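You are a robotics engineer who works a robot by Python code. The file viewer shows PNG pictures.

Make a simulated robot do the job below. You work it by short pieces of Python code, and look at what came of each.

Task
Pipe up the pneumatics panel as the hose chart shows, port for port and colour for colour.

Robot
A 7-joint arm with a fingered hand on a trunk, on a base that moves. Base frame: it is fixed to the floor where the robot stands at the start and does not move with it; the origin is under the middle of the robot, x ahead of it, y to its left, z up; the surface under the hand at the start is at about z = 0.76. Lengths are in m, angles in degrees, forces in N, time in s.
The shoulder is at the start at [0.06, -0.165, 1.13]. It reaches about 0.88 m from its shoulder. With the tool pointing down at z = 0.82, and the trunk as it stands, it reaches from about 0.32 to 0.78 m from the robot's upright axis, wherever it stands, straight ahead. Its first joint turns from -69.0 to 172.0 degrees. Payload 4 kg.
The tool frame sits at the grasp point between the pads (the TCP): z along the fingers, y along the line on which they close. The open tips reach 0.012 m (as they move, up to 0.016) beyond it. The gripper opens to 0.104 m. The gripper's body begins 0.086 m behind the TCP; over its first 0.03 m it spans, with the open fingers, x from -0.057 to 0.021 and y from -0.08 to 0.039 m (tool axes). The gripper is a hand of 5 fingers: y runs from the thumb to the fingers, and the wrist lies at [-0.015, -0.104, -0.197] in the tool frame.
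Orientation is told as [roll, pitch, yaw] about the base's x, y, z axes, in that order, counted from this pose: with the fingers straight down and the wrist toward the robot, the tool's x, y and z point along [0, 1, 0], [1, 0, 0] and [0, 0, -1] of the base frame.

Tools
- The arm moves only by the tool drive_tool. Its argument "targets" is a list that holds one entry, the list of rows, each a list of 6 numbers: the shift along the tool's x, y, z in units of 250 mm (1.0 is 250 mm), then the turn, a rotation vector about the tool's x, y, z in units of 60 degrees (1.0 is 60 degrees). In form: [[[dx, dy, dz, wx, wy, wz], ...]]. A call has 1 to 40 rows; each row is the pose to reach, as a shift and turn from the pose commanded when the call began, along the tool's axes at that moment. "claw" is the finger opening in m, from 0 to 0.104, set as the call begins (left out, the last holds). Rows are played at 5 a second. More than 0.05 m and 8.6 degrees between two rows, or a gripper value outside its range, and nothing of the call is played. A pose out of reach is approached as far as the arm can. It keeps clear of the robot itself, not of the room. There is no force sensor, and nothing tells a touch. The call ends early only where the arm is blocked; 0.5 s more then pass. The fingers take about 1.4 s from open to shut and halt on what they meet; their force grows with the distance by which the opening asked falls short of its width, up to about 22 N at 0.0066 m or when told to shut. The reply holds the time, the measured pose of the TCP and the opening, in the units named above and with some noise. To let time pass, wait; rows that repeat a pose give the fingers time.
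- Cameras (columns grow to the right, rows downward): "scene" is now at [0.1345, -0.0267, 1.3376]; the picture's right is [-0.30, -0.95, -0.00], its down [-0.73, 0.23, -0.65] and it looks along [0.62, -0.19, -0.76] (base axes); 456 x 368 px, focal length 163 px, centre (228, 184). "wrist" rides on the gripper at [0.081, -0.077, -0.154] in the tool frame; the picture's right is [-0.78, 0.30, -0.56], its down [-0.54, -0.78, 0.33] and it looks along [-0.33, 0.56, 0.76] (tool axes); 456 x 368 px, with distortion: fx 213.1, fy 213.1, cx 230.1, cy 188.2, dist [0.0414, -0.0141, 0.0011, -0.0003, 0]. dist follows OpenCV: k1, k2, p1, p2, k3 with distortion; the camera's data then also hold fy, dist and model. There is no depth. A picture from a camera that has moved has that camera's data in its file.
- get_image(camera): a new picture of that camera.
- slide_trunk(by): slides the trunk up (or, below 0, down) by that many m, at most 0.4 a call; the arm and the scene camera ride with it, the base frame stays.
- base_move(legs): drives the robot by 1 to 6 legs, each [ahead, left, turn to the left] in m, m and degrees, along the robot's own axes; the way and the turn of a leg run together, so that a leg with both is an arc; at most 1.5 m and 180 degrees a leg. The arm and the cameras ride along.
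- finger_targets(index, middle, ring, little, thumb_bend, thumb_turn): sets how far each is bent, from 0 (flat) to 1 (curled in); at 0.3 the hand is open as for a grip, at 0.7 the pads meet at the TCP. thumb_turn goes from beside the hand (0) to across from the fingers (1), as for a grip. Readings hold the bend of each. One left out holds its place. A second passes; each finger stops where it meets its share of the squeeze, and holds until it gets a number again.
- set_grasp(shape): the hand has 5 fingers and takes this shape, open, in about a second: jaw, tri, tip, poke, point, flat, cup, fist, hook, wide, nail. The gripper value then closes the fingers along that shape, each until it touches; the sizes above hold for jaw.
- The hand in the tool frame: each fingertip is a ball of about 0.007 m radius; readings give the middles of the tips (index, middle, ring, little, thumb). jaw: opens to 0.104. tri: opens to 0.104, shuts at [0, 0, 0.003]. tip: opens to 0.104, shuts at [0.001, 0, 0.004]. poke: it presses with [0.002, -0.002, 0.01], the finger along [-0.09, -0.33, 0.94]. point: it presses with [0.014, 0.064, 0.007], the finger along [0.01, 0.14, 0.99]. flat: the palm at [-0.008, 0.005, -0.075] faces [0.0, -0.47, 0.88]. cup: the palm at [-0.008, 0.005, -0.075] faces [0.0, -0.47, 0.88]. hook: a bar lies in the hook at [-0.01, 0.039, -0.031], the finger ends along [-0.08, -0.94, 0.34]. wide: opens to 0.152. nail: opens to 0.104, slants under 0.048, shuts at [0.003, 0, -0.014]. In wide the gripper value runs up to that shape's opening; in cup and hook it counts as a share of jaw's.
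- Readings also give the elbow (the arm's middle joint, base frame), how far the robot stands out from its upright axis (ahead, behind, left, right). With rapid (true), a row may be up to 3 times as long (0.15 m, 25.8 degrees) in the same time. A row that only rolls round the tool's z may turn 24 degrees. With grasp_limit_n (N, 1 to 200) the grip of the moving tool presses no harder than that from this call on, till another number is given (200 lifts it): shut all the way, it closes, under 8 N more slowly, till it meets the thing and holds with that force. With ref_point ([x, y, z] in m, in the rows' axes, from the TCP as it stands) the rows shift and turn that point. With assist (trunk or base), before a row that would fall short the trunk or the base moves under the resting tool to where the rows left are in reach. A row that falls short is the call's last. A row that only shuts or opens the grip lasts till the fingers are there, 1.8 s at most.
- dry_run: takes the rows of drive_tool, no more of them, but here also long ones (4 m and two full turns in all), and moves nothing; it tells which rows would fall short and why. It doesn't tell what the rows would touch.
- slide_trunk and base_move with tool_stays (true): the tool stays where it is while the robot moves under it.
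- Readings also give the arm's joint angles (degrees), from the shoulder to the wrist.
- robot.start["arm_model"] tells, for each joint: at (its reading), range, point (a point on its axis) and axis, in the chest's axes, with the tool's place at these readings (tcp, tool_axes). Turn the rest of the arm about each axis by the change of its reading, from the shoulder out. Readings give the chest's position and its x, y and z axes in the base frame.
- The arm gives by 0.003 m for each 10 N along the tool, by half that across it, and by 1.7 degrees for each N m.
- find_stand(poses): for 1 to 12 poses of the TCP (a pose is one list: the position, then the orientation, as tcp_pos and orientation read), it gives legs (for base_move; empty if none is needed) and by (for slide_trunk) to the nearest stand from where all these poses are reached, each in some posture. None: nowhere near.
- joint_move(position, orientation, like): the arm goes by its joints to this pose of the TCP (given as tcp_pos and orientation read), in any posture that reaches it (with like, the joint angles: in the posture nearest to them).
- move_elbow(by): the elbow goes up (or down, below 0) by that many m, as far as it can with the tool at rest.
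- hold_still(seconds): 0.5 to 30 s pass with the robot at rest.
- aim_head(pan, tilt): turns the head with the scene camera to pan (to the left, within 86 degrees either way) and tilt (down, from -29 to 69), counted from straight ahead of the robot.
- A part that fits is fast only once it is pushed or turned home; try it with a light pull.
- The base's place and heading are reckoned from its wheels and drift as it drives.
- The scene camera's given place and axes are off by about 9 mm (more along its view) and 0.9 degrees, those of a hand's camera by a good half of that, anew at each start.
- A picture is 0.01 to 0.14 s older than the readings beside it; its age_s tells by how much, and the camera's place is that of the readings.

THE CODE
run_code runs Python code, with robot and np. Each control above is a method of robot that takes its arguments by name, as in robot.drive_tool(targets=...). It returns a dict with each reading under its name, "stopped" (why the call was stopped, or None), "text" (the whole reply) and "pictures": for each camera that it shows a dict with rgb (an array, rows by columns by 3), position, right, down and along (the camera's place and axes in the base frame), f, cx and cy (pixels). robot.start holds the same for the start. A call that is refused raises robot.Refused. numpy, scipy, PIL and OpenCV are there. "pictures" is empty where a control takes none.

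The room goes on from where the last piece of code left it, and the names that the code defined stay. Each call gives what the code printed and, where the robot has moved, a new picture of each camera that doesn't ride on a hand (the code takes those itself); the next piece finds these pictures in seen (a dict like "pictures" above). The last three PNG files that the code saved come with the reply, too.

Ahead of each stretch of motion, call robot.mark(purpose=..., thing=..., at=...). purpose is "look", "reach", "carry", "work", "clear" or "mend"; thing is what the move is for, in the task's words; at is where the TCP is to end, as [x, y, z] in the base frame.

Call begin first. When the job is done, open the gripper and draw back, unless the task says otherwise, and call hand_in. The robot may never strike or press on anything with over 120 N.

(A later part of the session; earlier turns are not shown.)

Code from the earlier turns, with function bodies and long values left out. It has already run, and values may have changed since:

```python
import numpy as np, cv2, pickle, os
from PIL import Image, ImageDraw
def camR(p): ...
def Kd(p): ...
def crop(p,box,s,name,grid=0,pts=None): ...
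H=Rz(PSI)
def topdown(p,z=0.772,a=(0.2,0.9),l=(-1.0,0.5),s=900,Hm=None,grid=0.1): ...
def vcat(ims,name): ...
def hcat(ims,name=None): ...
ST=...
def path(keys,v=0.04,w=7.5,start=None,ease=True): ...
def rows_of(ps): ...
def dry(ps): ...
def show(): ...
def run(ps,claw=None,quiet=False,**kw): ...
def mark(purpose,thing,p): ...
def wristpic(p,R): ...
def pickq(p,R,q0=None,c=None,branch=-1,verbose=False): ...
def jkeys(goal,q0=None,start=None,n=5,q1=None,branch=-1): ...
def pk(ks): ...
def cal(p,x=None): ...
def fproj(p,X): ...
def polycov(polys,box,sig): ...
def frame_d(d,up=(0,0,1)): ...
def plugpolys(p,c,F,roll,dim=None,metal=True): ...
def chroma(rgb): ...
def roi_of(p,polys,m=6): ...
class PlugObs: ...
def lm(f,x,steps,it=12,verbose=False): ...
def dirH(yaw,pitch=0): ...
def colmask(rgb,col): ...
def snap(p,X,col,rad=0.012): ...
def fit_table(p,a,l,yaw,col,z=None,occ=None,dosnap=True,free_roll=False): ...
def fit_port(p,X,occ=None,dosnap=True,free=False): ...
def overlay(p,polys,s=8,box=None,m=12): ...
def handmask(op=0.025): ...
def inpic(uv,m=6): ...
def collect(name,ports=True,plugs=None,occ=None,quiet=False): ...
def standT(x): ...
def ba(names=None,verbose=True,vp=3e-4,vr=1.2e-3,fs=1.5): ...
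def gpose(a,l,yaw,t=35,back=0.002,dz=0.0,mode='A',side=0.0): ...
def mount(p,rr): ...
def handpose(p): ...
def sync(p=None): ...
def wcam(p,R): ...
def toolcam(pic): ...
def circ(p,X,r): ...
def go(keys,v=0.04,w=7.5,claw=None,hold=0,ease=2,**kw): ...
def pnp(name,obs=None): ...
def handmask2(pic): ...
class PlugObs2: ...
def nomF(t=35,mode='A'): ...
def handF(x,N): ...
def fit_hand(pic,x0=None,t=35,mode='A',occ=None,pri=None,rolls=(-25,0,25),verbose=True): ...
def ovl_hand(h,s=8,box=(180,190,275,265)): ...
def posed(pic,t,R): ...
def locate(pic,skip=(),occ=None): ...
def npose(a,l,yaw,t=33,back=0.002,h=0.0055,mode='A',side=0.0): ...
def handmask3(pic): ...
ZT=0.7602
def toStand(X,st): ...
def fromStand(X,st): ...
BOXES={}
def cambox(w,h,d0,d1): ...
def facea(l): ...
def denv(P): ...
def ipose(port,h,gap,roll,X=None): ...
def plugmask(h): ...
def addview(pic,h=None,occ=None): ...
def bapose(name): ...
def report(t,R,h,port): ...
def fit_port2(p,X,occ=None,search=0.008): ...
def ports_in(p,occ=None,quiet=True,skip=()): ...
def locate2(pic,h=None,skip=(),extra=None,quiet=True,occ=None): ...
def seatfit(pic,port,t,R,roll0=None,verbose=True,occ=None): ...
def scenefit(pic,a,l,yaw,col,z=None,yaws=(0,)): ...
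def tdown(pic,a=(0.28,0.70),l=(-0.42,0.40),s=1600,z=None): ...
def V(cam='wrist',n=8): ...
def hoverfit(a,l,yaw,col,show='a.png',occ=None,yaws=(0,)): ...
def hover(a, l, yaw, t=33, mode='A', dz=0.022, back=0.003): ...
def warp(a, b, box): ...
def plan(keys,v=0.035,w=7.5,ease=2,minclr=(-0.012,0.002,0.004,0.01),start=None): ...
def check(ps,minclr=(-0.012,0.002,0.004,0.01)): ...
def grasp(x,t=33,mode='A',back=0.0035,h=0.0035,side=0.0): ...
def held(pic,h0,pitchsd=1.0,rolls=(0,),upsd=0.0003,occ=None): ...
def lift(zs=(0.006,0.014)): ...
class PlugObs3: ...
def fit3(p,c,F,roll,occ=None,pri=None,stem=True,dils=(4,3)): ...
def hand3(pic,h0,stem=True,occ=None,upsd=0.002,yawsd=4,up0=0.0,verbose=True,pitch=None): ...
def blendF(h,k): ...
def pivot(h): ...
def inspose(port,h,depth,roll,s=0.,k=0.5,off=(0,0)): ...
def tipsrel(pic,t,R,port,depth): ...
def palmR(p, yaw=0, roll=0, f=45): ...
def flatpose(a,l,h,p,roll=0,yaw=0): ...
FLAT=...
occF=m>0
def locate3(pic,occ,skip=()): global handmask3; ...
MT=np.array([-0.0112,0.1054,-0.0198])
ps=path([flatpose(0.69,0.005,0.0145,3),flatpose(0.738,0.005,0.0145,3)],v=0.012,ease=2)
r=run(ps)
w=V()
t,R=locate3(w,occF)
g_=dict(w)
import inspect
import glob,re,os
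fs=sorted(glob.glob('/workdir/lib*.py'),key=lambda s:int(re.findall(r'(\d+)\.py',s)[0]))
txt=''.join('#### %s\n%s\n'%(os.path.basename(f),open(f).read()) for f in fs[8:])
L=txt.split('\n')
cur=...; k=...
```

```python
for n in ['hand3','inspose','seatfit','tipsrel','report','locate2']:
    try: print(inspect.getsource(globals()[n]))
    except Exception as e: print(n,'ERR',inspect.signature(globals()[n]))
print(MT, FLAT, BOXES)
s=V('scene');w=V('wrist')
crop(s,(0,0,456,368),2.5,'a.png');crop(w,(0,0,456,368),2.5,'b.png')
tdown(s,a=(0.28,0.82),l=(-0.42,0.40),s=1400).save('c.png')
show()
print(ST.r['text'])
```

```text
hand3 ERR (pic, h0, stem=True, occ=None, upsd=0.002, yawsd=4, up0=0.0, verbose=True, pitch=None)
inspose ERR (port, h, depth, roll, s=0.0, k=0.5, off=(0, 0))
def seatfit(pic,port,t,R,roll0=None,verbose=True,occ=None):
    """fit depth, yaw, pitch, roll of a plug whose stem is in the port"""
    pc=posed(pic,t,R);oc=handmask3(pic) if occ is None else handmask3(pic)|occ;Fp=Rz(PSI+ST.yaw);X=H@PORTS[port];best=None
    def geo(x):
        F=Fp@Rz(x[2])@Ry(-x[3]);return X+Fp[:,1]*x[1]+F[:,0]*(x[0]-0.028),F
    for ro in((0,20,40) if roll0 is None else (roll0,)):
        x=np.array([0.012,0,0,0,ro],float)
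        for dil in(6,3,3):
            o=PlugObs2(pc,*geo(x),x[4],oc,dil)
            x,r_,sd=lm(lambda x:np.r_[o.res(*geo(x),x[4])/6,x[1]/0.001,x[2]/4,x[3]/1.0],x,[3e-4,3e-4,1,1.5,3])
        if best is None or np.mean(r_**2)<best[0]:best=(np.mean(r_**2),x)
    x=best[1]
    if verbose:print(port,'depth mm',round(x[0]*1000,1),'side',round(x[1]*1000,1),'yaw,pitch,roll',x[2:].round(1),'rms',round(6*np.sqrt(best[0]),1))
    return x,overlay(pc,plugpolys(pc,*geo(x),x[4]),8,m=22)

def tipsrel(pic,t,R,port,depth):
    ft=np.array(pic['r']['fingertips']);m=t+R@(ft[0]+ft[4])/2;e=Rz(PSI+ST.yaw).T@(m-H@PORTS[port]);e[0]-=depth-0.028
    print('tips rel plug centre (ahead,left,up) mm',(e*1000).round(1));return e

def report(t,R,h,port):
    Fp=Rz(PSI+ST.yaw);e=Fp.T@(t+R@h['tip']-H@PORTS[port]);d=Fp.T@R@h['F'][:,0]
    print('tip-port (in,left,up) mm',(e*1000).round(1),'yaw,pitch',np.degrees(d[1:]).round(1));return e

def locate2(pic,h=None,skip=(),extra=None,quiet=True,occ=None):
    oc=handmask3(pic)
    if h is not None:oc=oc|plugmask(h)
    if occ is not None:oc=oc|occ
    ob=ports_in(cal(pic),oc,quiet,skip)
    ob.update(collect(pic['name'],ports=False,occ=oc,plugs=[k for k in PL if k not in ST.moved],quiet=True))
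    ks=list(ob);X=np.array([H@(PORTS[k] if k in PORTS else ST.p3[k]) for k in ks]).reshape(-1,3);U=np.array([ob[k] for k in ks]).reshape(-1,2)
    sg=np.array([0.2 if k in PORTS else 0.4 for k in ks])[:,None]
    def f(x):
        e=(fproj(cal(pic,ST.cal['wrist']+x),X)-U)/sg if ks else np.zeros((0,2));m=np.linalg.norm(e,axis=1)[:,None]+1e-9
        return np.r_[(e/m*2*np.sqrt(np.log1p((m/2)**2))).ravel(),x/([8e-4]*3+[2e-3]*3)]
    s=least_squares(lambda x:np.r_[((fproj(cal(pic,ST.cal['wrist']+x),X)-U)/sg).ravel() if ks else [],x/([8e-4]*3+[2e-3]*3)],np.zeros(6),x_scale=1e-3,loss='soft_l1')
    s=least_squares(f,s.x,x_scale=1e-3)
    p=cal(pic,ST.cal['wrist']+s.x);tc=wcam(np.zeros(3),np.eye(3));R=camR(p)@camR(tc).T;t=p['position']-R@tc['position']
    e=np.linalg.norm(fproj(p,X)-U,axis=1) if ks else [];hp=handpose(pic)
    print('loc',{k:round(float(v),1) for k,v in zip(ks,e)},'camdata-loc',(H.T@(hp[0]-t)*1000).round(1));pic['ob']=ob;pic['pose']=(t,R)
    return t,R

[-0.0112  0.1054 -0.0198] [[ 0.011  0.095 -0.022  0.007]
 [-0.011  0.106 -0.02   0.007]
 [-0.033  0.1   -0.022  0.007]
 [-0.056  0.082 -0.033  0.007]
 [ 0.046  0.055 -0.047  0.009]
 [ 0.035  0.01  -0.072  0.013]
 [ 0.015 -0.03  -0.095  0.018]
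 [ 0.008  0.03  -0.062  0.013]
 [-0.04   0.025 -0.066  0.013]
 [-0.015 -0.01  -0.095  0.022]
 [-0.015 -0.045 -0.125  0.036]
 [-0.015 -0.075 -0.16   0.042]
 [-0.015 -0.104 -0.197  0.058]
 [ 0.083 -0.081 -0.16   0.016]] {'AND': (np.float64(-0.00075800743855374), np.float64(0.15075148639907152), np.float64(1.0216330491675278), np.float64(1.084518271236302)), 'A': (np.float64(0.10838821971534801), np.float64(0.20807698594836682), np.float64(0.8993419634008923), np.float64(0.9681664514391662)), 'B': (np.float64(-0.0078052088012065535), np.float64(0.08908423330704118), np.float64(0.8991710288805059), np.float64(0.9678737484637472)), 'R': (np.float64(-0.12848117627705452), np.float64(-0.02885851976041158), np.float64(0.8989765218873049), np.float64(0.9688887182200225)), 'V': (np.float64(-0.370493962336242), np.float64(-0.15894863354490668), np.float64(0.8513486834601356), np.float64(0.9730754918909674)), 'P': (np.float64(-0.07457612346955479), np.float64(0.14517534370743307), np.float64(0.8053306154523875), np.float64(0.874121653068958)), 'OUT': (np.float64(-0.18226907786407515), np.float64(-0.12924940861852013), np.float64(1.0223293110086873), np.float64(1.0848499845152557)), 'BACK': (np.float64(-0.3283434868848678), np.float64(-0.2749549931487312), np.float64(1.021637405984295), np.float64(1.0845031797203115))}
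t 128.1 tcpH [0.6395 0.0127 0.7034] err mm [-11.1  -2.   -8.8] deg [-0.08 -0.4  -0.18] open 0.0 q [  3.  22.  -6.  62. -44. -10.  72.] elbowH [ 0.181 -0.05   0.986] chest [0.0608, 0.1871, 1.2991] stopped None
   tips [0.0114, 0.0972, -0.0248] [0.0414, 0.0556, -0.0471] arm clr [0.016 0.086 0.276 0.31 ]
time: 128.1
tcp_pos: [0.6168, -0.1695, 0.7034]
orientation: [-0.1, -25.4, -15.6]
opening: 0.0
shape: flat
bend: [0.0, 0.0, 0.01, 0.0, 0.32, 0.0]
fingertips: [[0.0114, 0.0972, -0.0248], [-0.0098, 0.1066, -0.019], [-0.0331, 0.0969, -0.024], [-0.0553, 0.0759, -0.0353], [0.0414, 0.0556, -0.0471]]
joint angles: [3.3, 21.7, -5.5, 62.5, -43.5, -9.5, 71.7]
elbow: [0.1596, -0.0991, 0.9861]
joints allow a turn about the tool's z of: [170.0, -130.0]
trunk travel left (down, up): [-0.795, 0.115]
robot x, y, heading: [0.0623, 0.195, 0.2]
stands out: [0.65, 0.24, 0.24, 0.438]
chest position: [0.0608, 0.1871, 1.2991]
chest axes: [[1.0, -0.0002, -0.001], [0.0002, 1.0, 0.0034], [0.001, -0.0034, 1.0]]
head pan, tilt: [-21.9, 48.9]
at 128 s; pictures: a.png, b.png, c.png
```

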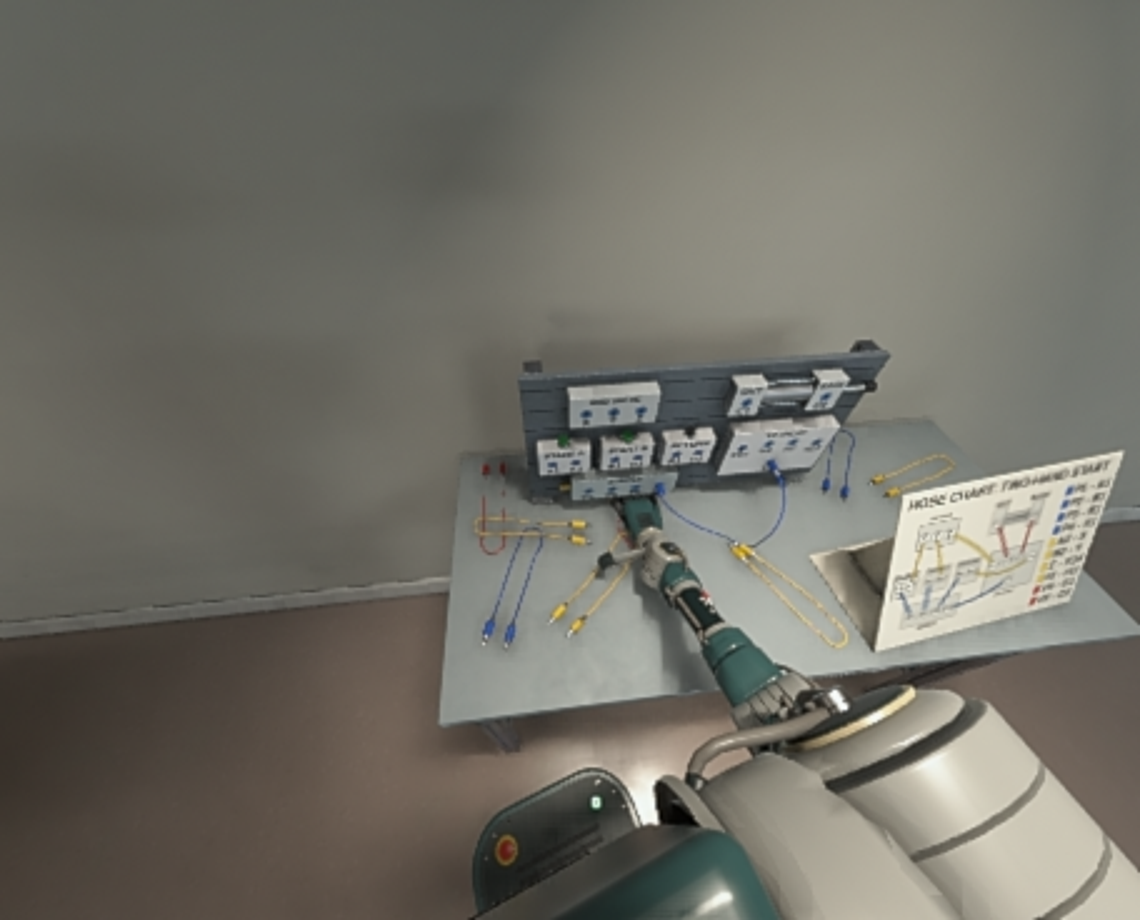

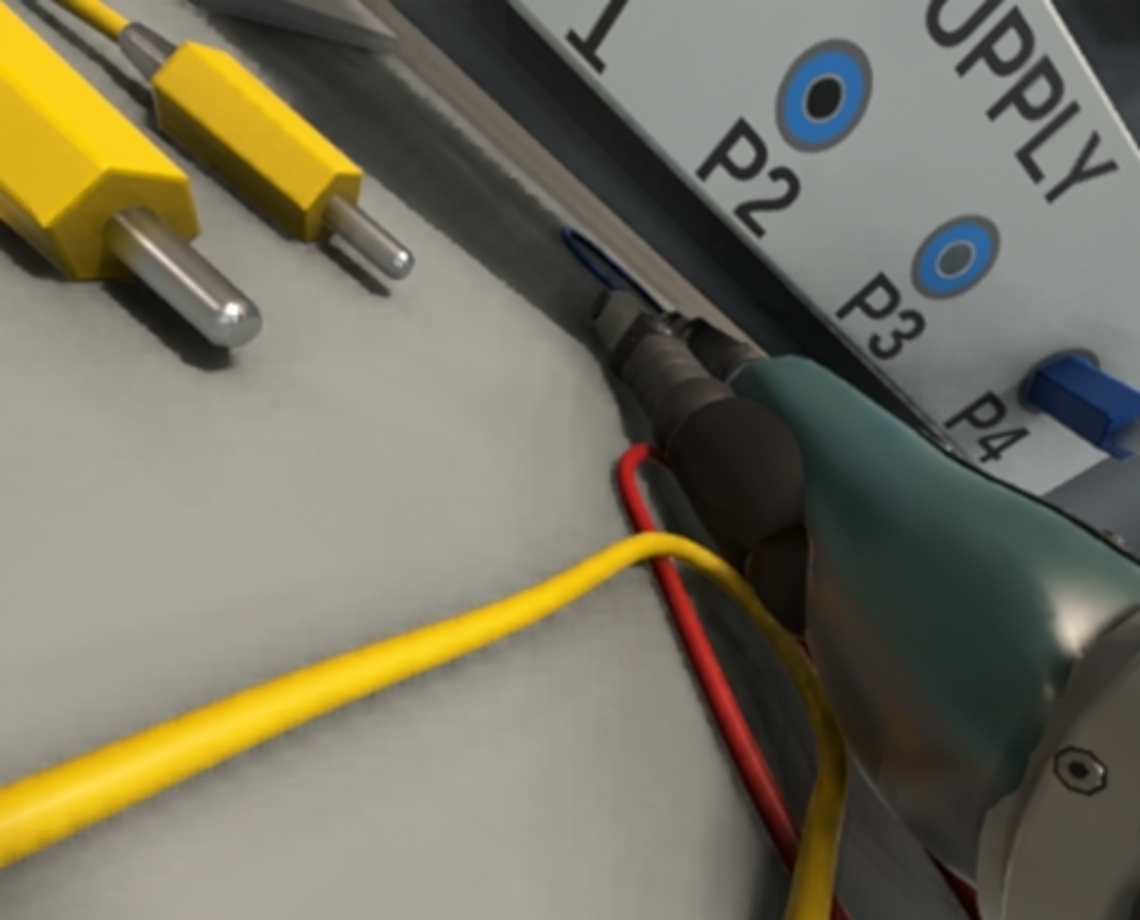

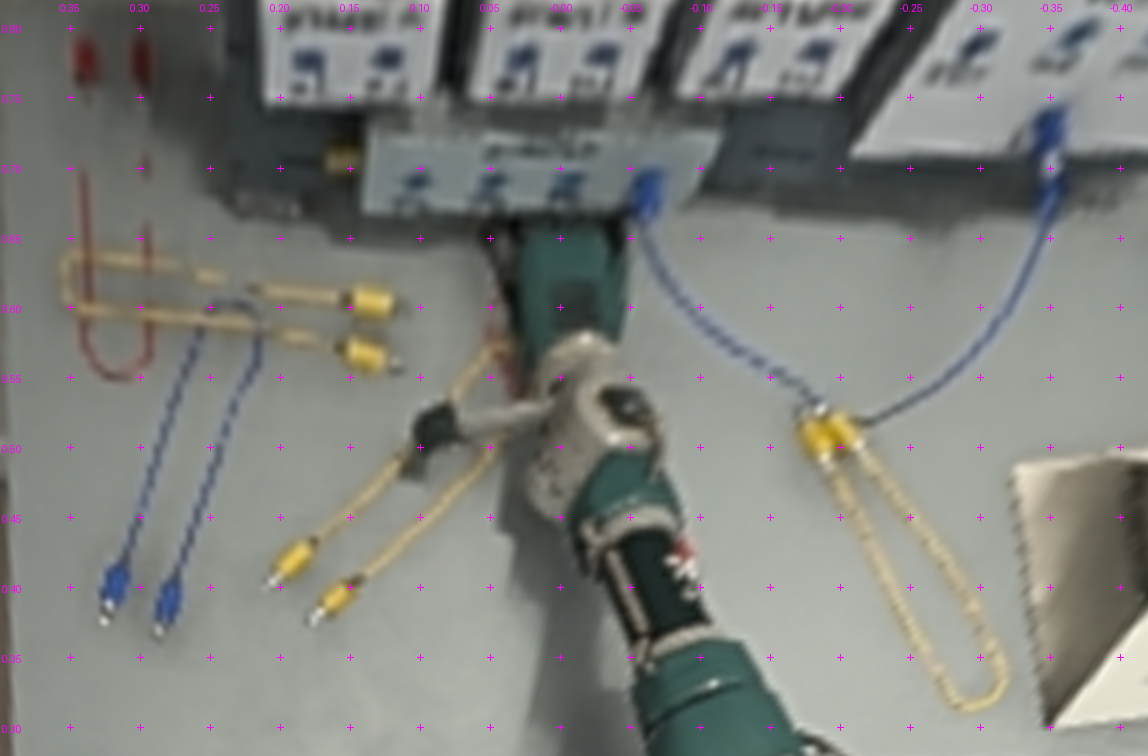

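```python
pc=cal(w)
print(ST.r['fingertips'])
t,R=handpose(w)
ft=np.array(ST.r['fingertips'])@R.T+t
print(ft@H)
pts=fproj(pc,ft)
# hose near leg a=0.721
hl=np.array([H@[0.721,l,ZT+0.002] for l in np.arange(-0.04,0.07,0.01)])
im=crop(w,(210,80,320,170),10,None,pts=np.vstack([pts,fproj(pc,hl)]))
g=np.array(im).astype(float)/255;g=np.clip(g*2.2,0,1)**0.8
Image.fromarray((g*255).astype(np.uint8)).save('a.png')
print([k for k in ST.views][-12:])
for k in list(ST.views)[-10:]:
    v=ST.views[k]
    if v['cam']=='wrist':print(k,(H.T@np.array(v['r']['tcp_pos'])).round(3),v['r'].get('shape'))
```

```text
[[0.0114, 0.0972, -0.0248], [-0.0098, 0.1066, -0.019], [-0.0331, 0.0969, -0.024], [-0.0553, 0.0759, -0.0353], [0.0414, 0.0556, -0.0471]]
[[ 0.7164  0.0254  0.7645]
 [ 0.7277  0.0044  0.7633]
 [ 0.7173 -0.0191  0.7637]
 [ 0.6939 -0.0417  0.7648]
 [ 0.6687  0.0546  0.7668]]
['W52', 'W53', 'W54', 'W55', 'S56', 'W57', 'S58', 'W59', 'W60', 'W61', 'S62', 'W63']
W54 [ 0.614 -0.036  0.824] nail
W55 [ 0.608 -0.033  0.824] nail
W57 [ 0.517 -0.121  0.832] flat
W59 [0.537 0.014 0.724] flat
W60 [0.574 0.013 0.711] flat
W61 [0.64  0.013 0.703] flat
W63 [0.64  0.013 0.703] flat
at 128 s; pictures: a.png
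```

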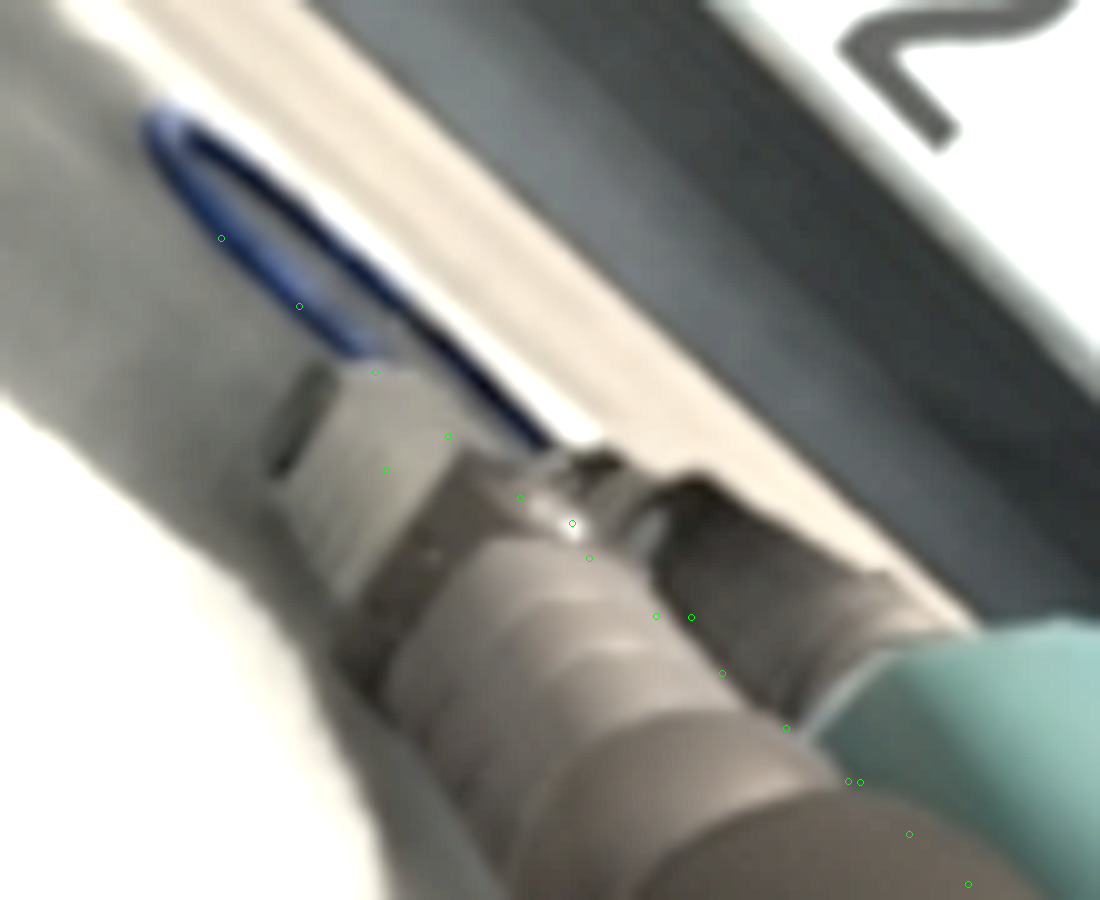

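```python
ks=[flatpose(0.731,0.005,0.009,3),flatpose(0.724,0.005,0.0055,3),flatpose(0.717,0.005,0.0052,3.3),flatpose(0.708,0.005,0.005,4),flatpose(0.698,0.005,0.005,5),flatpose(0.690,0.005,0.005,6),flatpose(0.686,0.005,0.005,6.5)]
mark('work','blue hose behind the panel',ks[-1][0])
r=run(ks)
w=V('wrist');pc=cal(w)
t,R=handpose(w)
ft=np.array(ST.r['fingertips'])@R.T+t
print(ft@H)
hl=np.array([H@[0.721,l,ZT+0.002] for l in np.arange(-0.04,0.07,0.01)])
def bright(im,k=2.0,g=0.8):
    x=np.array(im).astype(float)/255;return Image.fromarray((np.clip(x*k,0,1)**g*255).astype(np.uint8))
bright(crop(w,(190,60,330,180),8,None,pts=np.vstack([fproj(pc,ft),fproj(pc,hl)]))).save('a.png')
crop(w,(0,0,456,368),2,'b.png')
```

```text
t 130.1 tcpH [0.5956 0.0139 0.7097] err mm [ 0.6 -0.6  1.6] deg [ 0.19 -0.1   0.14] open 0.0959 q [ -4.  30. -14.  75. -33. -19.  73.] elbowH [ 0.152 -0.097  1.001] chest [0.0623, 0.1881, 1.2998] stopped None
   tips [0.0114, 0.0958, -0.0235] [0.0421, 0.0568, -0.0462] arm clr [0.035 0.122 0.262 0.345]
[[ 0.6748  0.0276  0.7652]
 [ 0.6869  0.005   0.7662]
 [ 0.6775 -0.0159  0.7681]
 [ 0.6524 -0.0394  0.7702]
 [ 0.6296  0.0574  0.772 ]]
at 130 s; pictures: scene, a.png, b.png
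```

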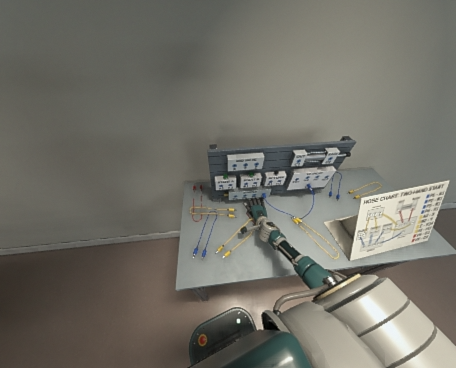

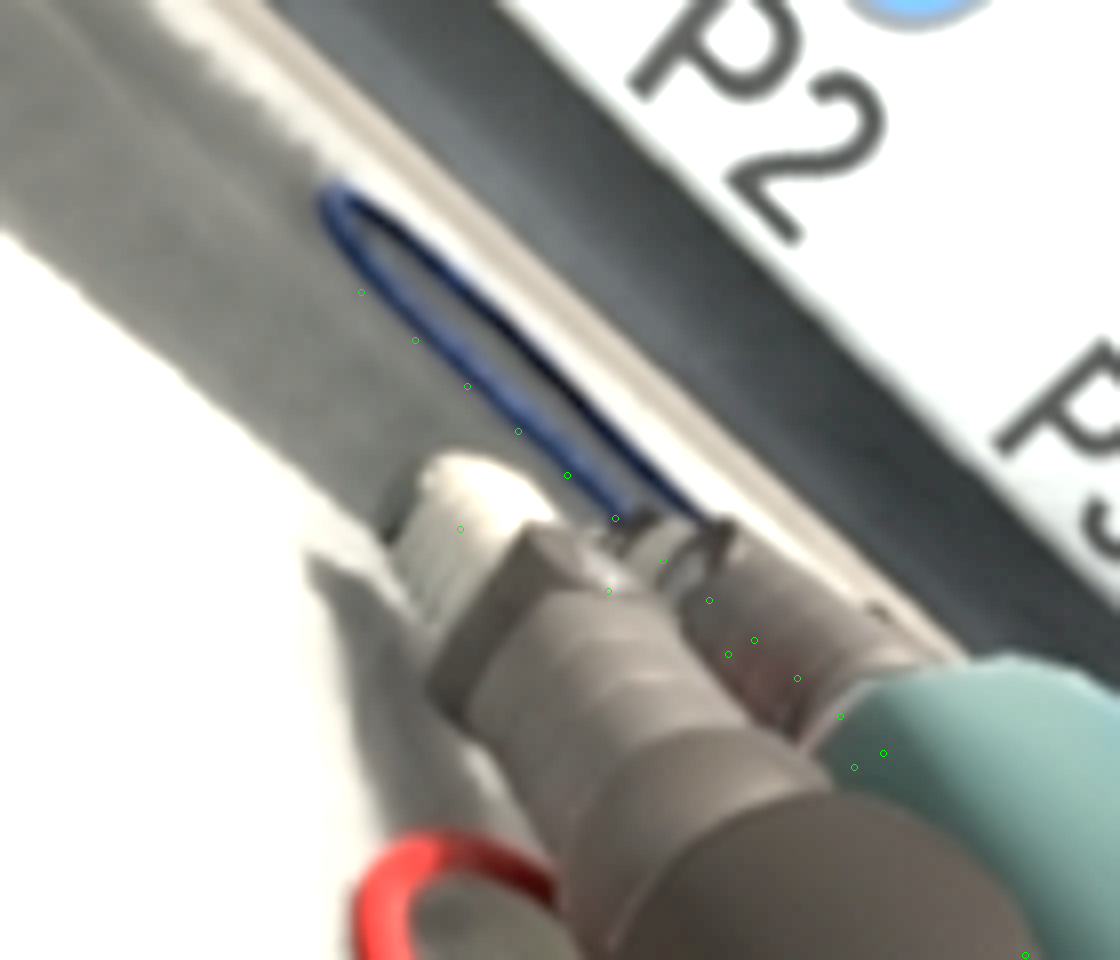

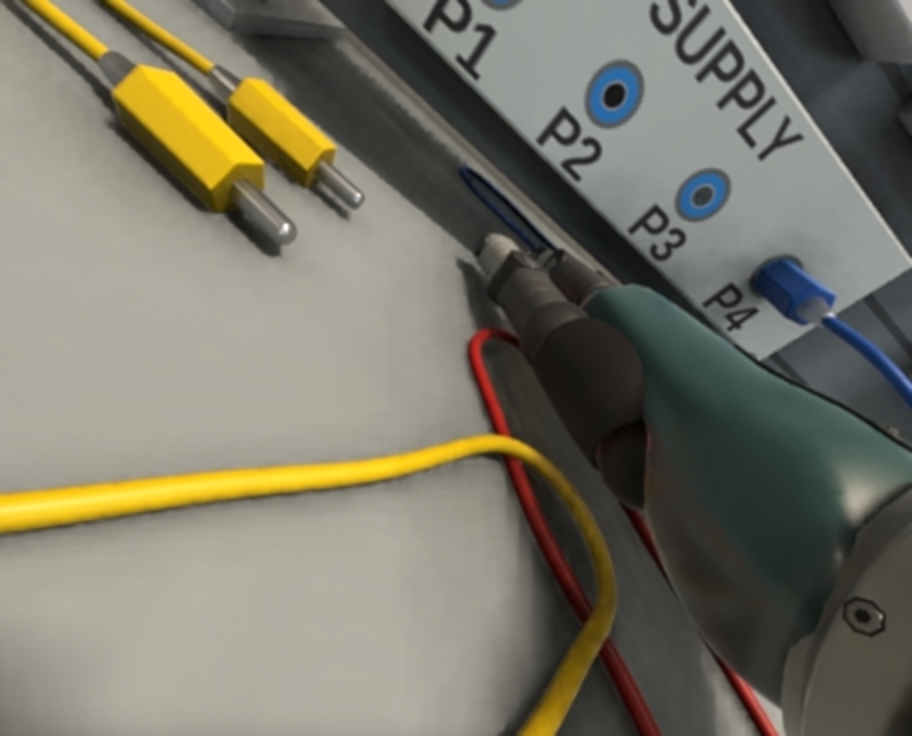

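```python
def warp(p,X,shape):
    c=(X-p['position'])@camR(p);K,d=Kd(p)
    zz=np.maximum(c[:,2],1e-3);x=c[:,0]/zz;y=c[:,1]/zz;r2=x*x+y*y;k=1+d[0]*r2+d[1]*r2*r2
    u=K[0,0]*(x*k+2*d[2]*x*y+d[3]*(r2+2*x*x))+K[0,2];v=K[1,1]*(y*k+d[2]*(r2+2*y*y)+2*d[3]*x*y)+K[1,2]
    u[(c[:,2]<0.01)|(r2>3.6)]=-10
    return cv2.remap(p['rgb'],u.reshape(shape).astype(np.float32),v.reshape(shape).astype(np.float32),cv2.INTER_CUBIC)
def sideview(p,l,a=(0.52,0.76),z=(0.745,0.845),s=5000,k=1.6):
    AA,ZZ=np.meshgrid(np.arange(a[0],a[1],1/s),np.arange(z[1],z[0],-1/s))
    X=np.stack([AA,np.full_like(AA,l),ZZ],-1).reshape(-1,3)@H.T
    im=bright(warp(p,X,AA.shape),k);d=ImageDraw.Draw(im)
    P=lambda aa,zz:((aa-a[0])*s,(z[1]-zz)*s)
    d.line([P(a[0],ZT),P(a[1],ZT)],fill=(0,255,0))
    d.line([P(0.641,0.874),P(0.641,0.805),P(0.675,0.805),P(0.675,0.787),P(0.69,0.787)],fill=(255,0,0))
    for x in np.arange(np.ceil(a[0]*100)/100,a[1],0.01):
        d.text(P(x,z[1]),'%d'%round(x*100),fill=(255,0,255))
        for y in np.arange(0.75,z[1],0.01):d.ellipse([P(x,y)[0]-1,P(x,y)[1]-1,P(x,y)[0]+1,P(x,y)[1]+1],fill=(255,0,255))
    for y in np.arange(0.75,z[1],0.01):d.text(P(a[0],y),'%d'%round(y*100),fill=(255,0,255))
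    return im
w63=ST.views['W63']
print('cam',H.T@cal(w63)['position'],H.T@cal(w)['position'])
vcat([sideview(cal(w63),0.025),sideview(cal(w63),0.005)],'a.png')
s=V('scene')
hcat([crop(ST.views['S62'],(225,180,295,250),8,None),crop(s,(225,180,295,250),8,None)],'b.png')
bright(crop(ST.views['W60'],(130,30,380,230),4.5,None),1.6).save('c.png')
```

```text
cam [0.5013 0.093  0.8028] [0.4636 0.095  0.8197]
at 130 s; pictures: a.png, b.png, c.png
```

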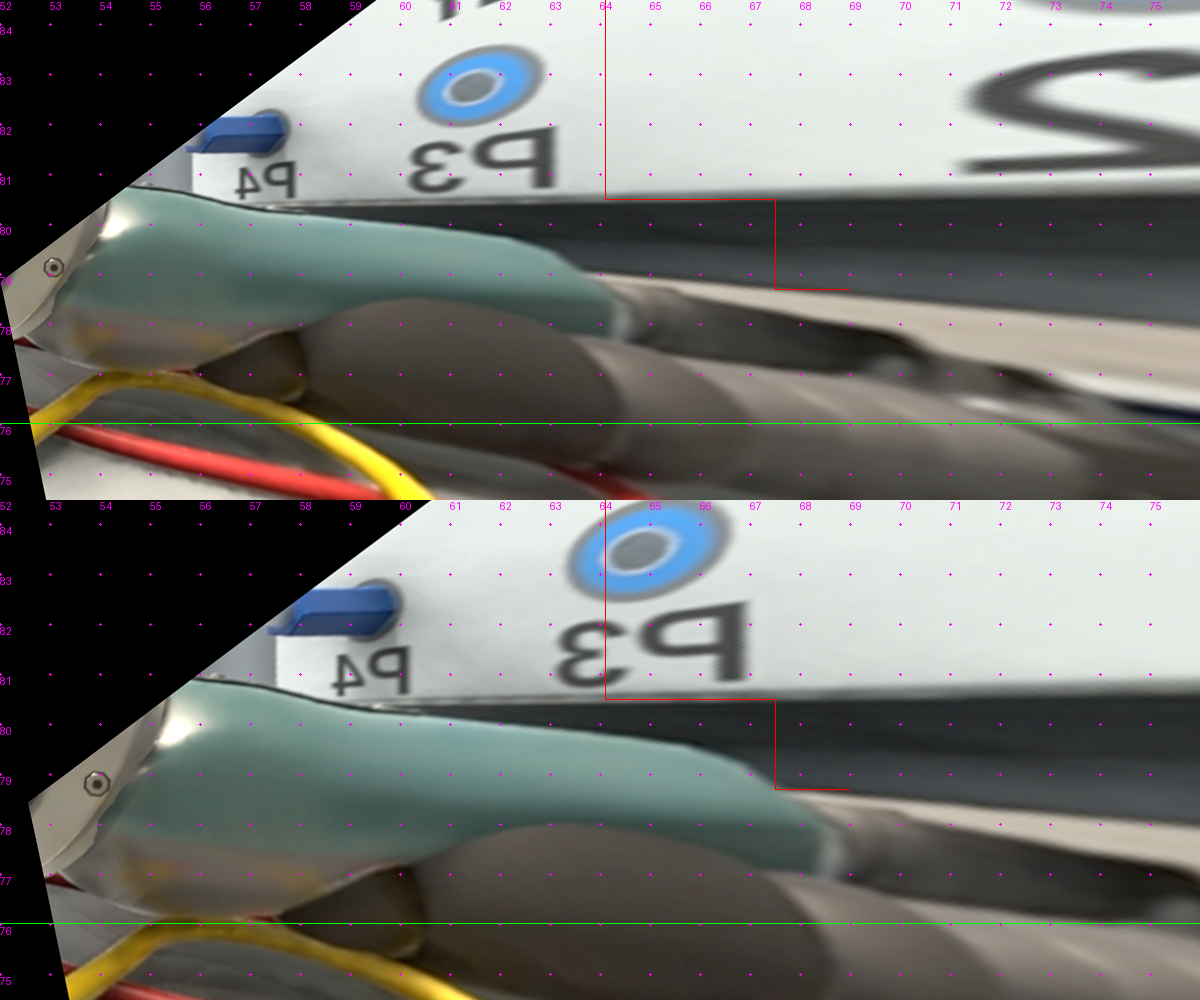

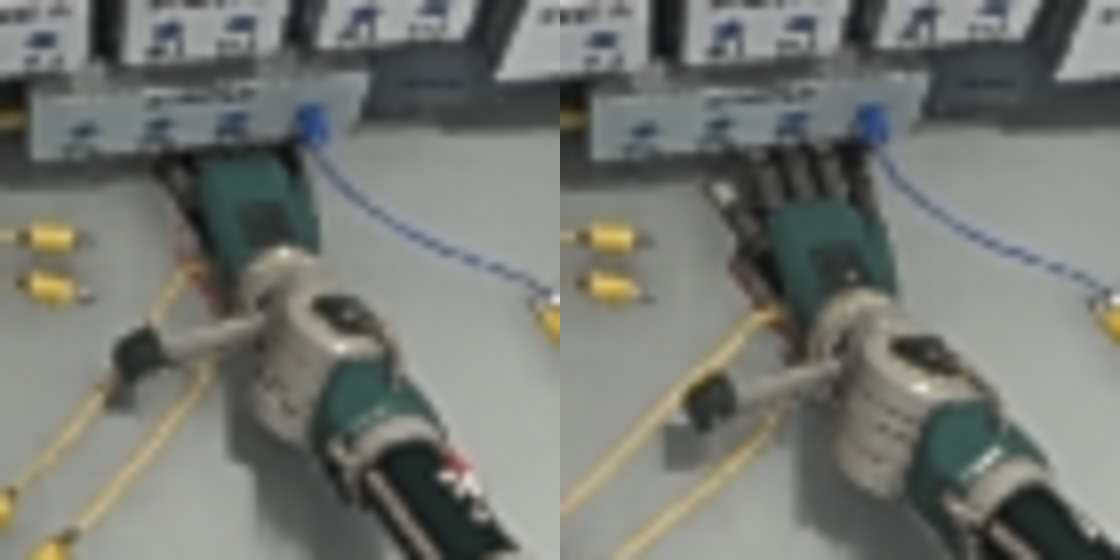

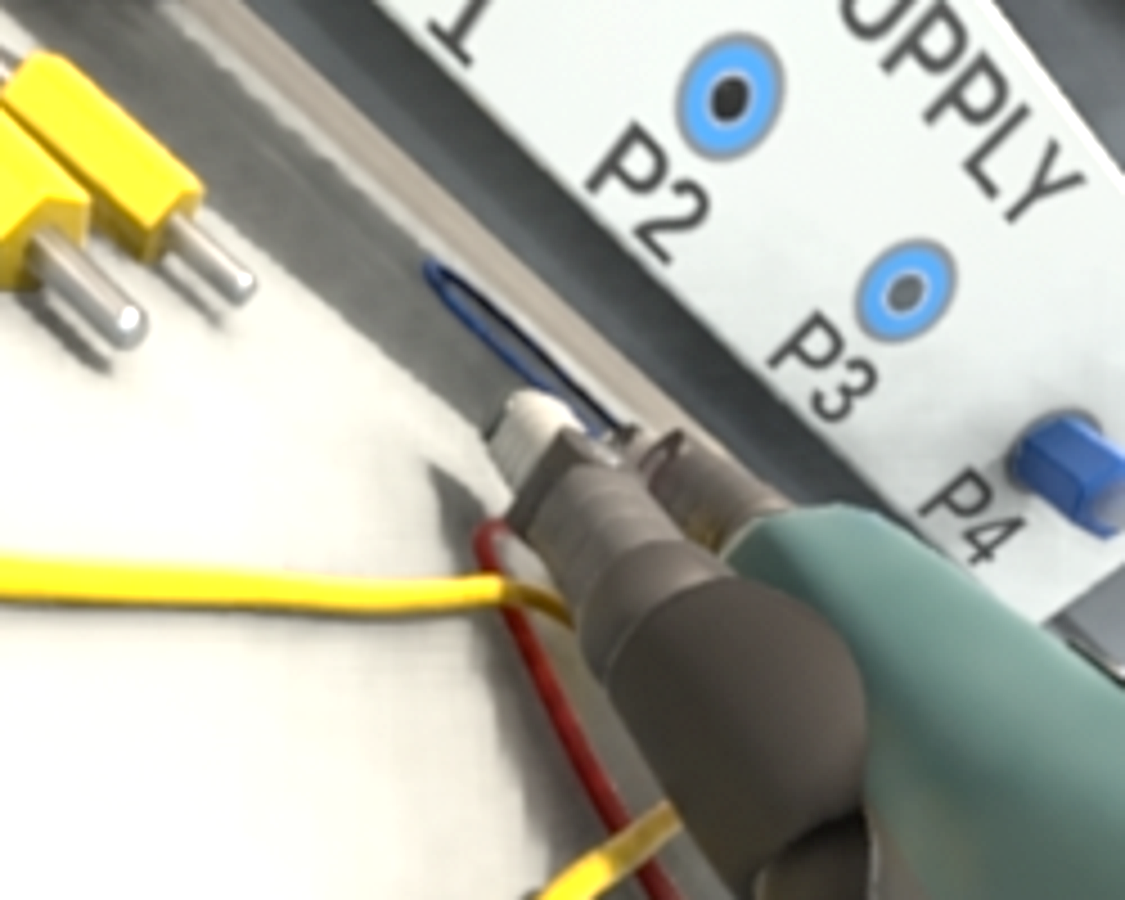

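```python
print([k for k in ST.views][-4:])
ims=[]
for k in ['W57','W59','W60','W63','W64']:
    v=ST.views[k]
    try:
        t,R=locate3(v,occF);pc=posed(v,t,R)
    except Exception as e:
        print(k,e);pc=cal(v)
    print(k,H.T@pc['position'])
    im=topdown(pc,ZT+0.002,(0.66,0.84),(-0.22,0.13),1600,grid=0.02)
    ims.append(bright(im,1.7))
vcat([hcat(ims[:2]),hcat(ims[2:4]),ims[4]],'a.png')
bright(crop(ST.views['W57'],(60,0,400,260),3.4,None),1.5).save('b.png')
```

```text
['S62', 'W63', 'W64', 'S65']
loc {'C1': 0.2, 'R1': 0.2, 'R2': 0.3, 'V14': 0.1, 'V4': 0.1, 'P1': 0.0, 'P2': 0.0, 'P3': 0.1, 'r2b': 0.2} camdata-loc [-0.8 -0.3 -0.2]
W57 [ 0.3833 -0.0379  0.9388]
loc {'P1': 0.1, 'P2': 0.0, 'P3': 0.1, 'y1a': 9.4, 'y1b': 3.6} camdata-loc [-0.3 -1.5 -0.4]
W59 [0.4046 0.0951 0.8328]
loc {'P2': 0.1, 'P3': 0.1, 'y1a': 2.7, 'y1b': 5.1} camdata-loc [-0.3 -0.1  0.3]
W60 [0.4352 0.0954 0.8139]
loc {'P2': 0.2, 'P3': 0.2, 'y1a': 1.0, 'y1b': 0.5} camdata-loc [-0.7 -1.9 -1.1]
W63 [0.5022 0.0947 0.8043]
loc {'P2': 0.0, 'P3': 0.1, 'y1a': 0.9, 'y1b': 3.5} camdata-loc [ 0.1 -0.9  0.2]
W64 [0.4635 0.0957 0.8196]
at 130 s; pictures: a.png, b.png
```

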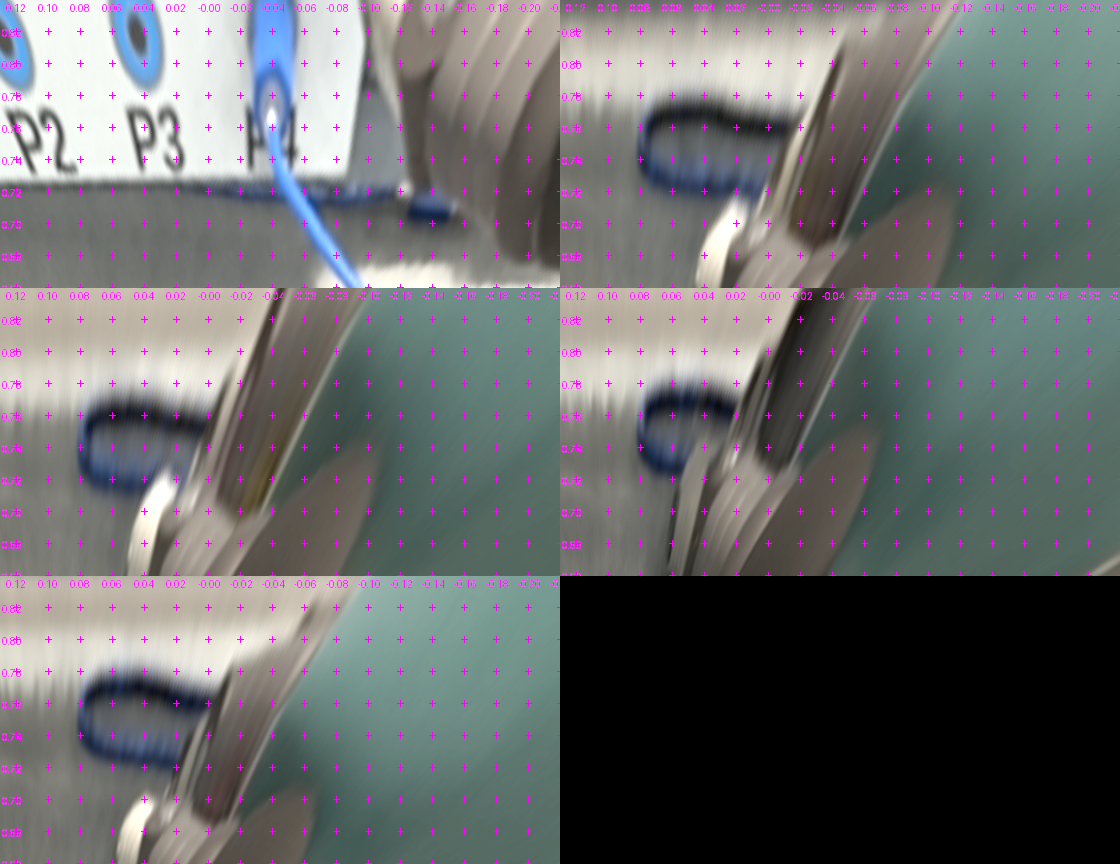

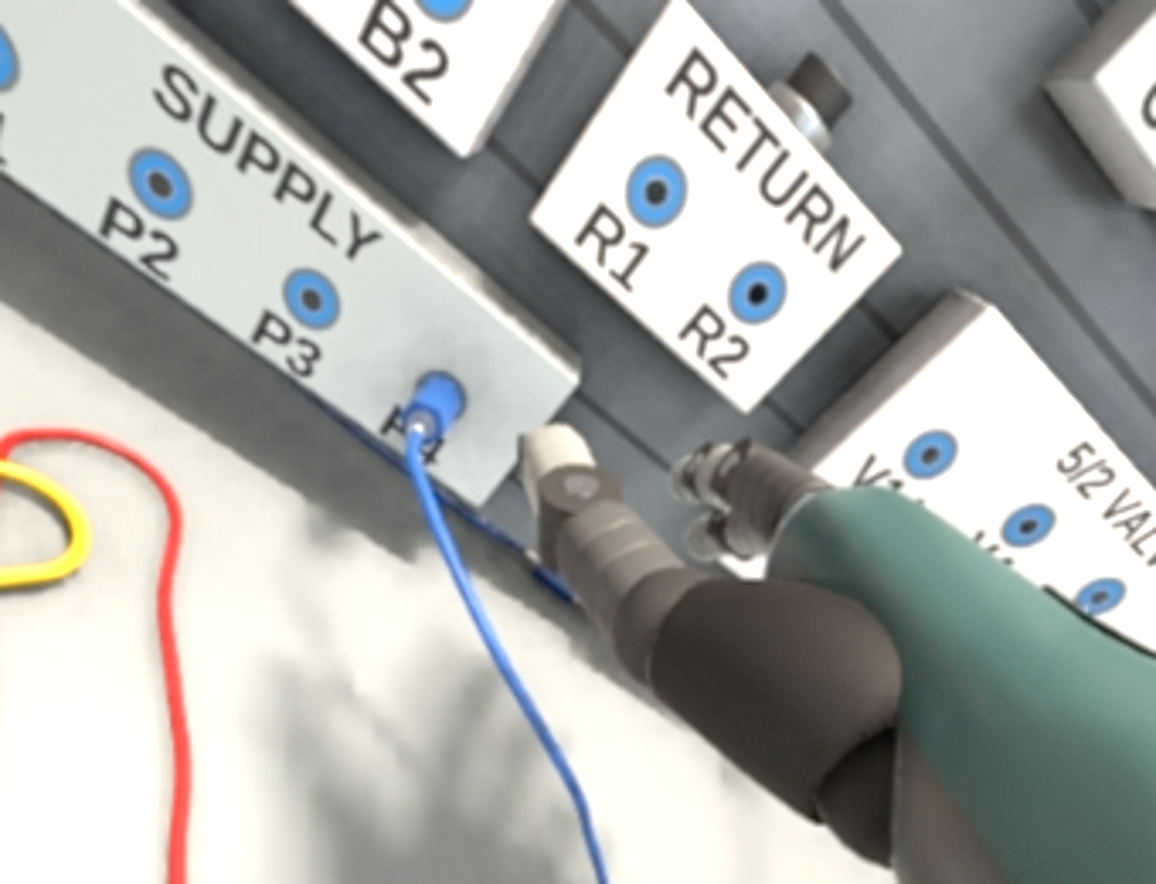

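```python
import time;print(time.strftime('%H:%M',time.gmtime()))
s=ST.views['S65'];pc=cal(s)
print([(k,v['stand'],(H.T@v['position']).round(2),v['r'].get('head pan, tilt')) for k,v in ST.views.items() if v['cam']=='scene'][:12])
crop(s,(0,205,200,275),6,'a.png',grid=10)
hcat([crop(s,(180,135,240,215),10,None,grid=10),crop(s,(315,125,375,205),10,None,grid=10)],'b.png')
topdown(pc,0.0,(-0.4,1.2),(-0.2,1.6),600,grid=0.1).save('c.png')
```

```text
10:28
Traceback (most recent call last):
  File "code96", line 3, in <module>
    print([(k,v['stand'],(H.T@v['position']).round(2),v['r'].get('head pan, tilt')) for k,v in ST.views.items() if v['cam']=='scene'][:12])
                                                      ~^^^^^
KeyError: 'r'
at 130 s; pictures: none, as the robot has not moved
```

```python
print([(k,v['stand'],(H.T@v['position']).round(2)) for k,v in ST.views.items() if v['cam']=='scene'][:12])
crop(s,(0,205,200,275),6,'a.png',grid=10)
hcat([crop(s,(180,135,240,215),10,None,grid=10),crop(s,(315,125,375,205),10,None,grid=10)],'b.png')
topdown(pc,0.0,(-0.4,1.2),(-0.2,1.6),600,grid=0.1).save('c.png')
```

```text
[('S0', 0, array([0.14, 0.01, 1.34])), ('S1', 0, array([0.14, 0.01, 1.34])), ('S2', 0, array([ 0.12, -0.04,  1.34])), ('S3', 0, array([0.14, 0.01, 1.34])), ('S4', 0, array([0.14, 0.01, 1.51])), ('S5', 1, array([0.14, 0.21, 1.51])), ('S6', 1, array([0.14, 0.2 , 1.51])), ('S7', 1, array([0.14, 0.2 , 1.51])), ('S8', 1, array([0.14, 0.2 , 1.51])), ('S41', 1, array([0.14, 0.2 , 1.51])), ('S43', 1, array([0.14, 0.2 , 1.51])), ('S56', 1, array([0.14, 0.2 , 1.51]))]
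at 130 s; pictures: a.png, b.png, c.png
```

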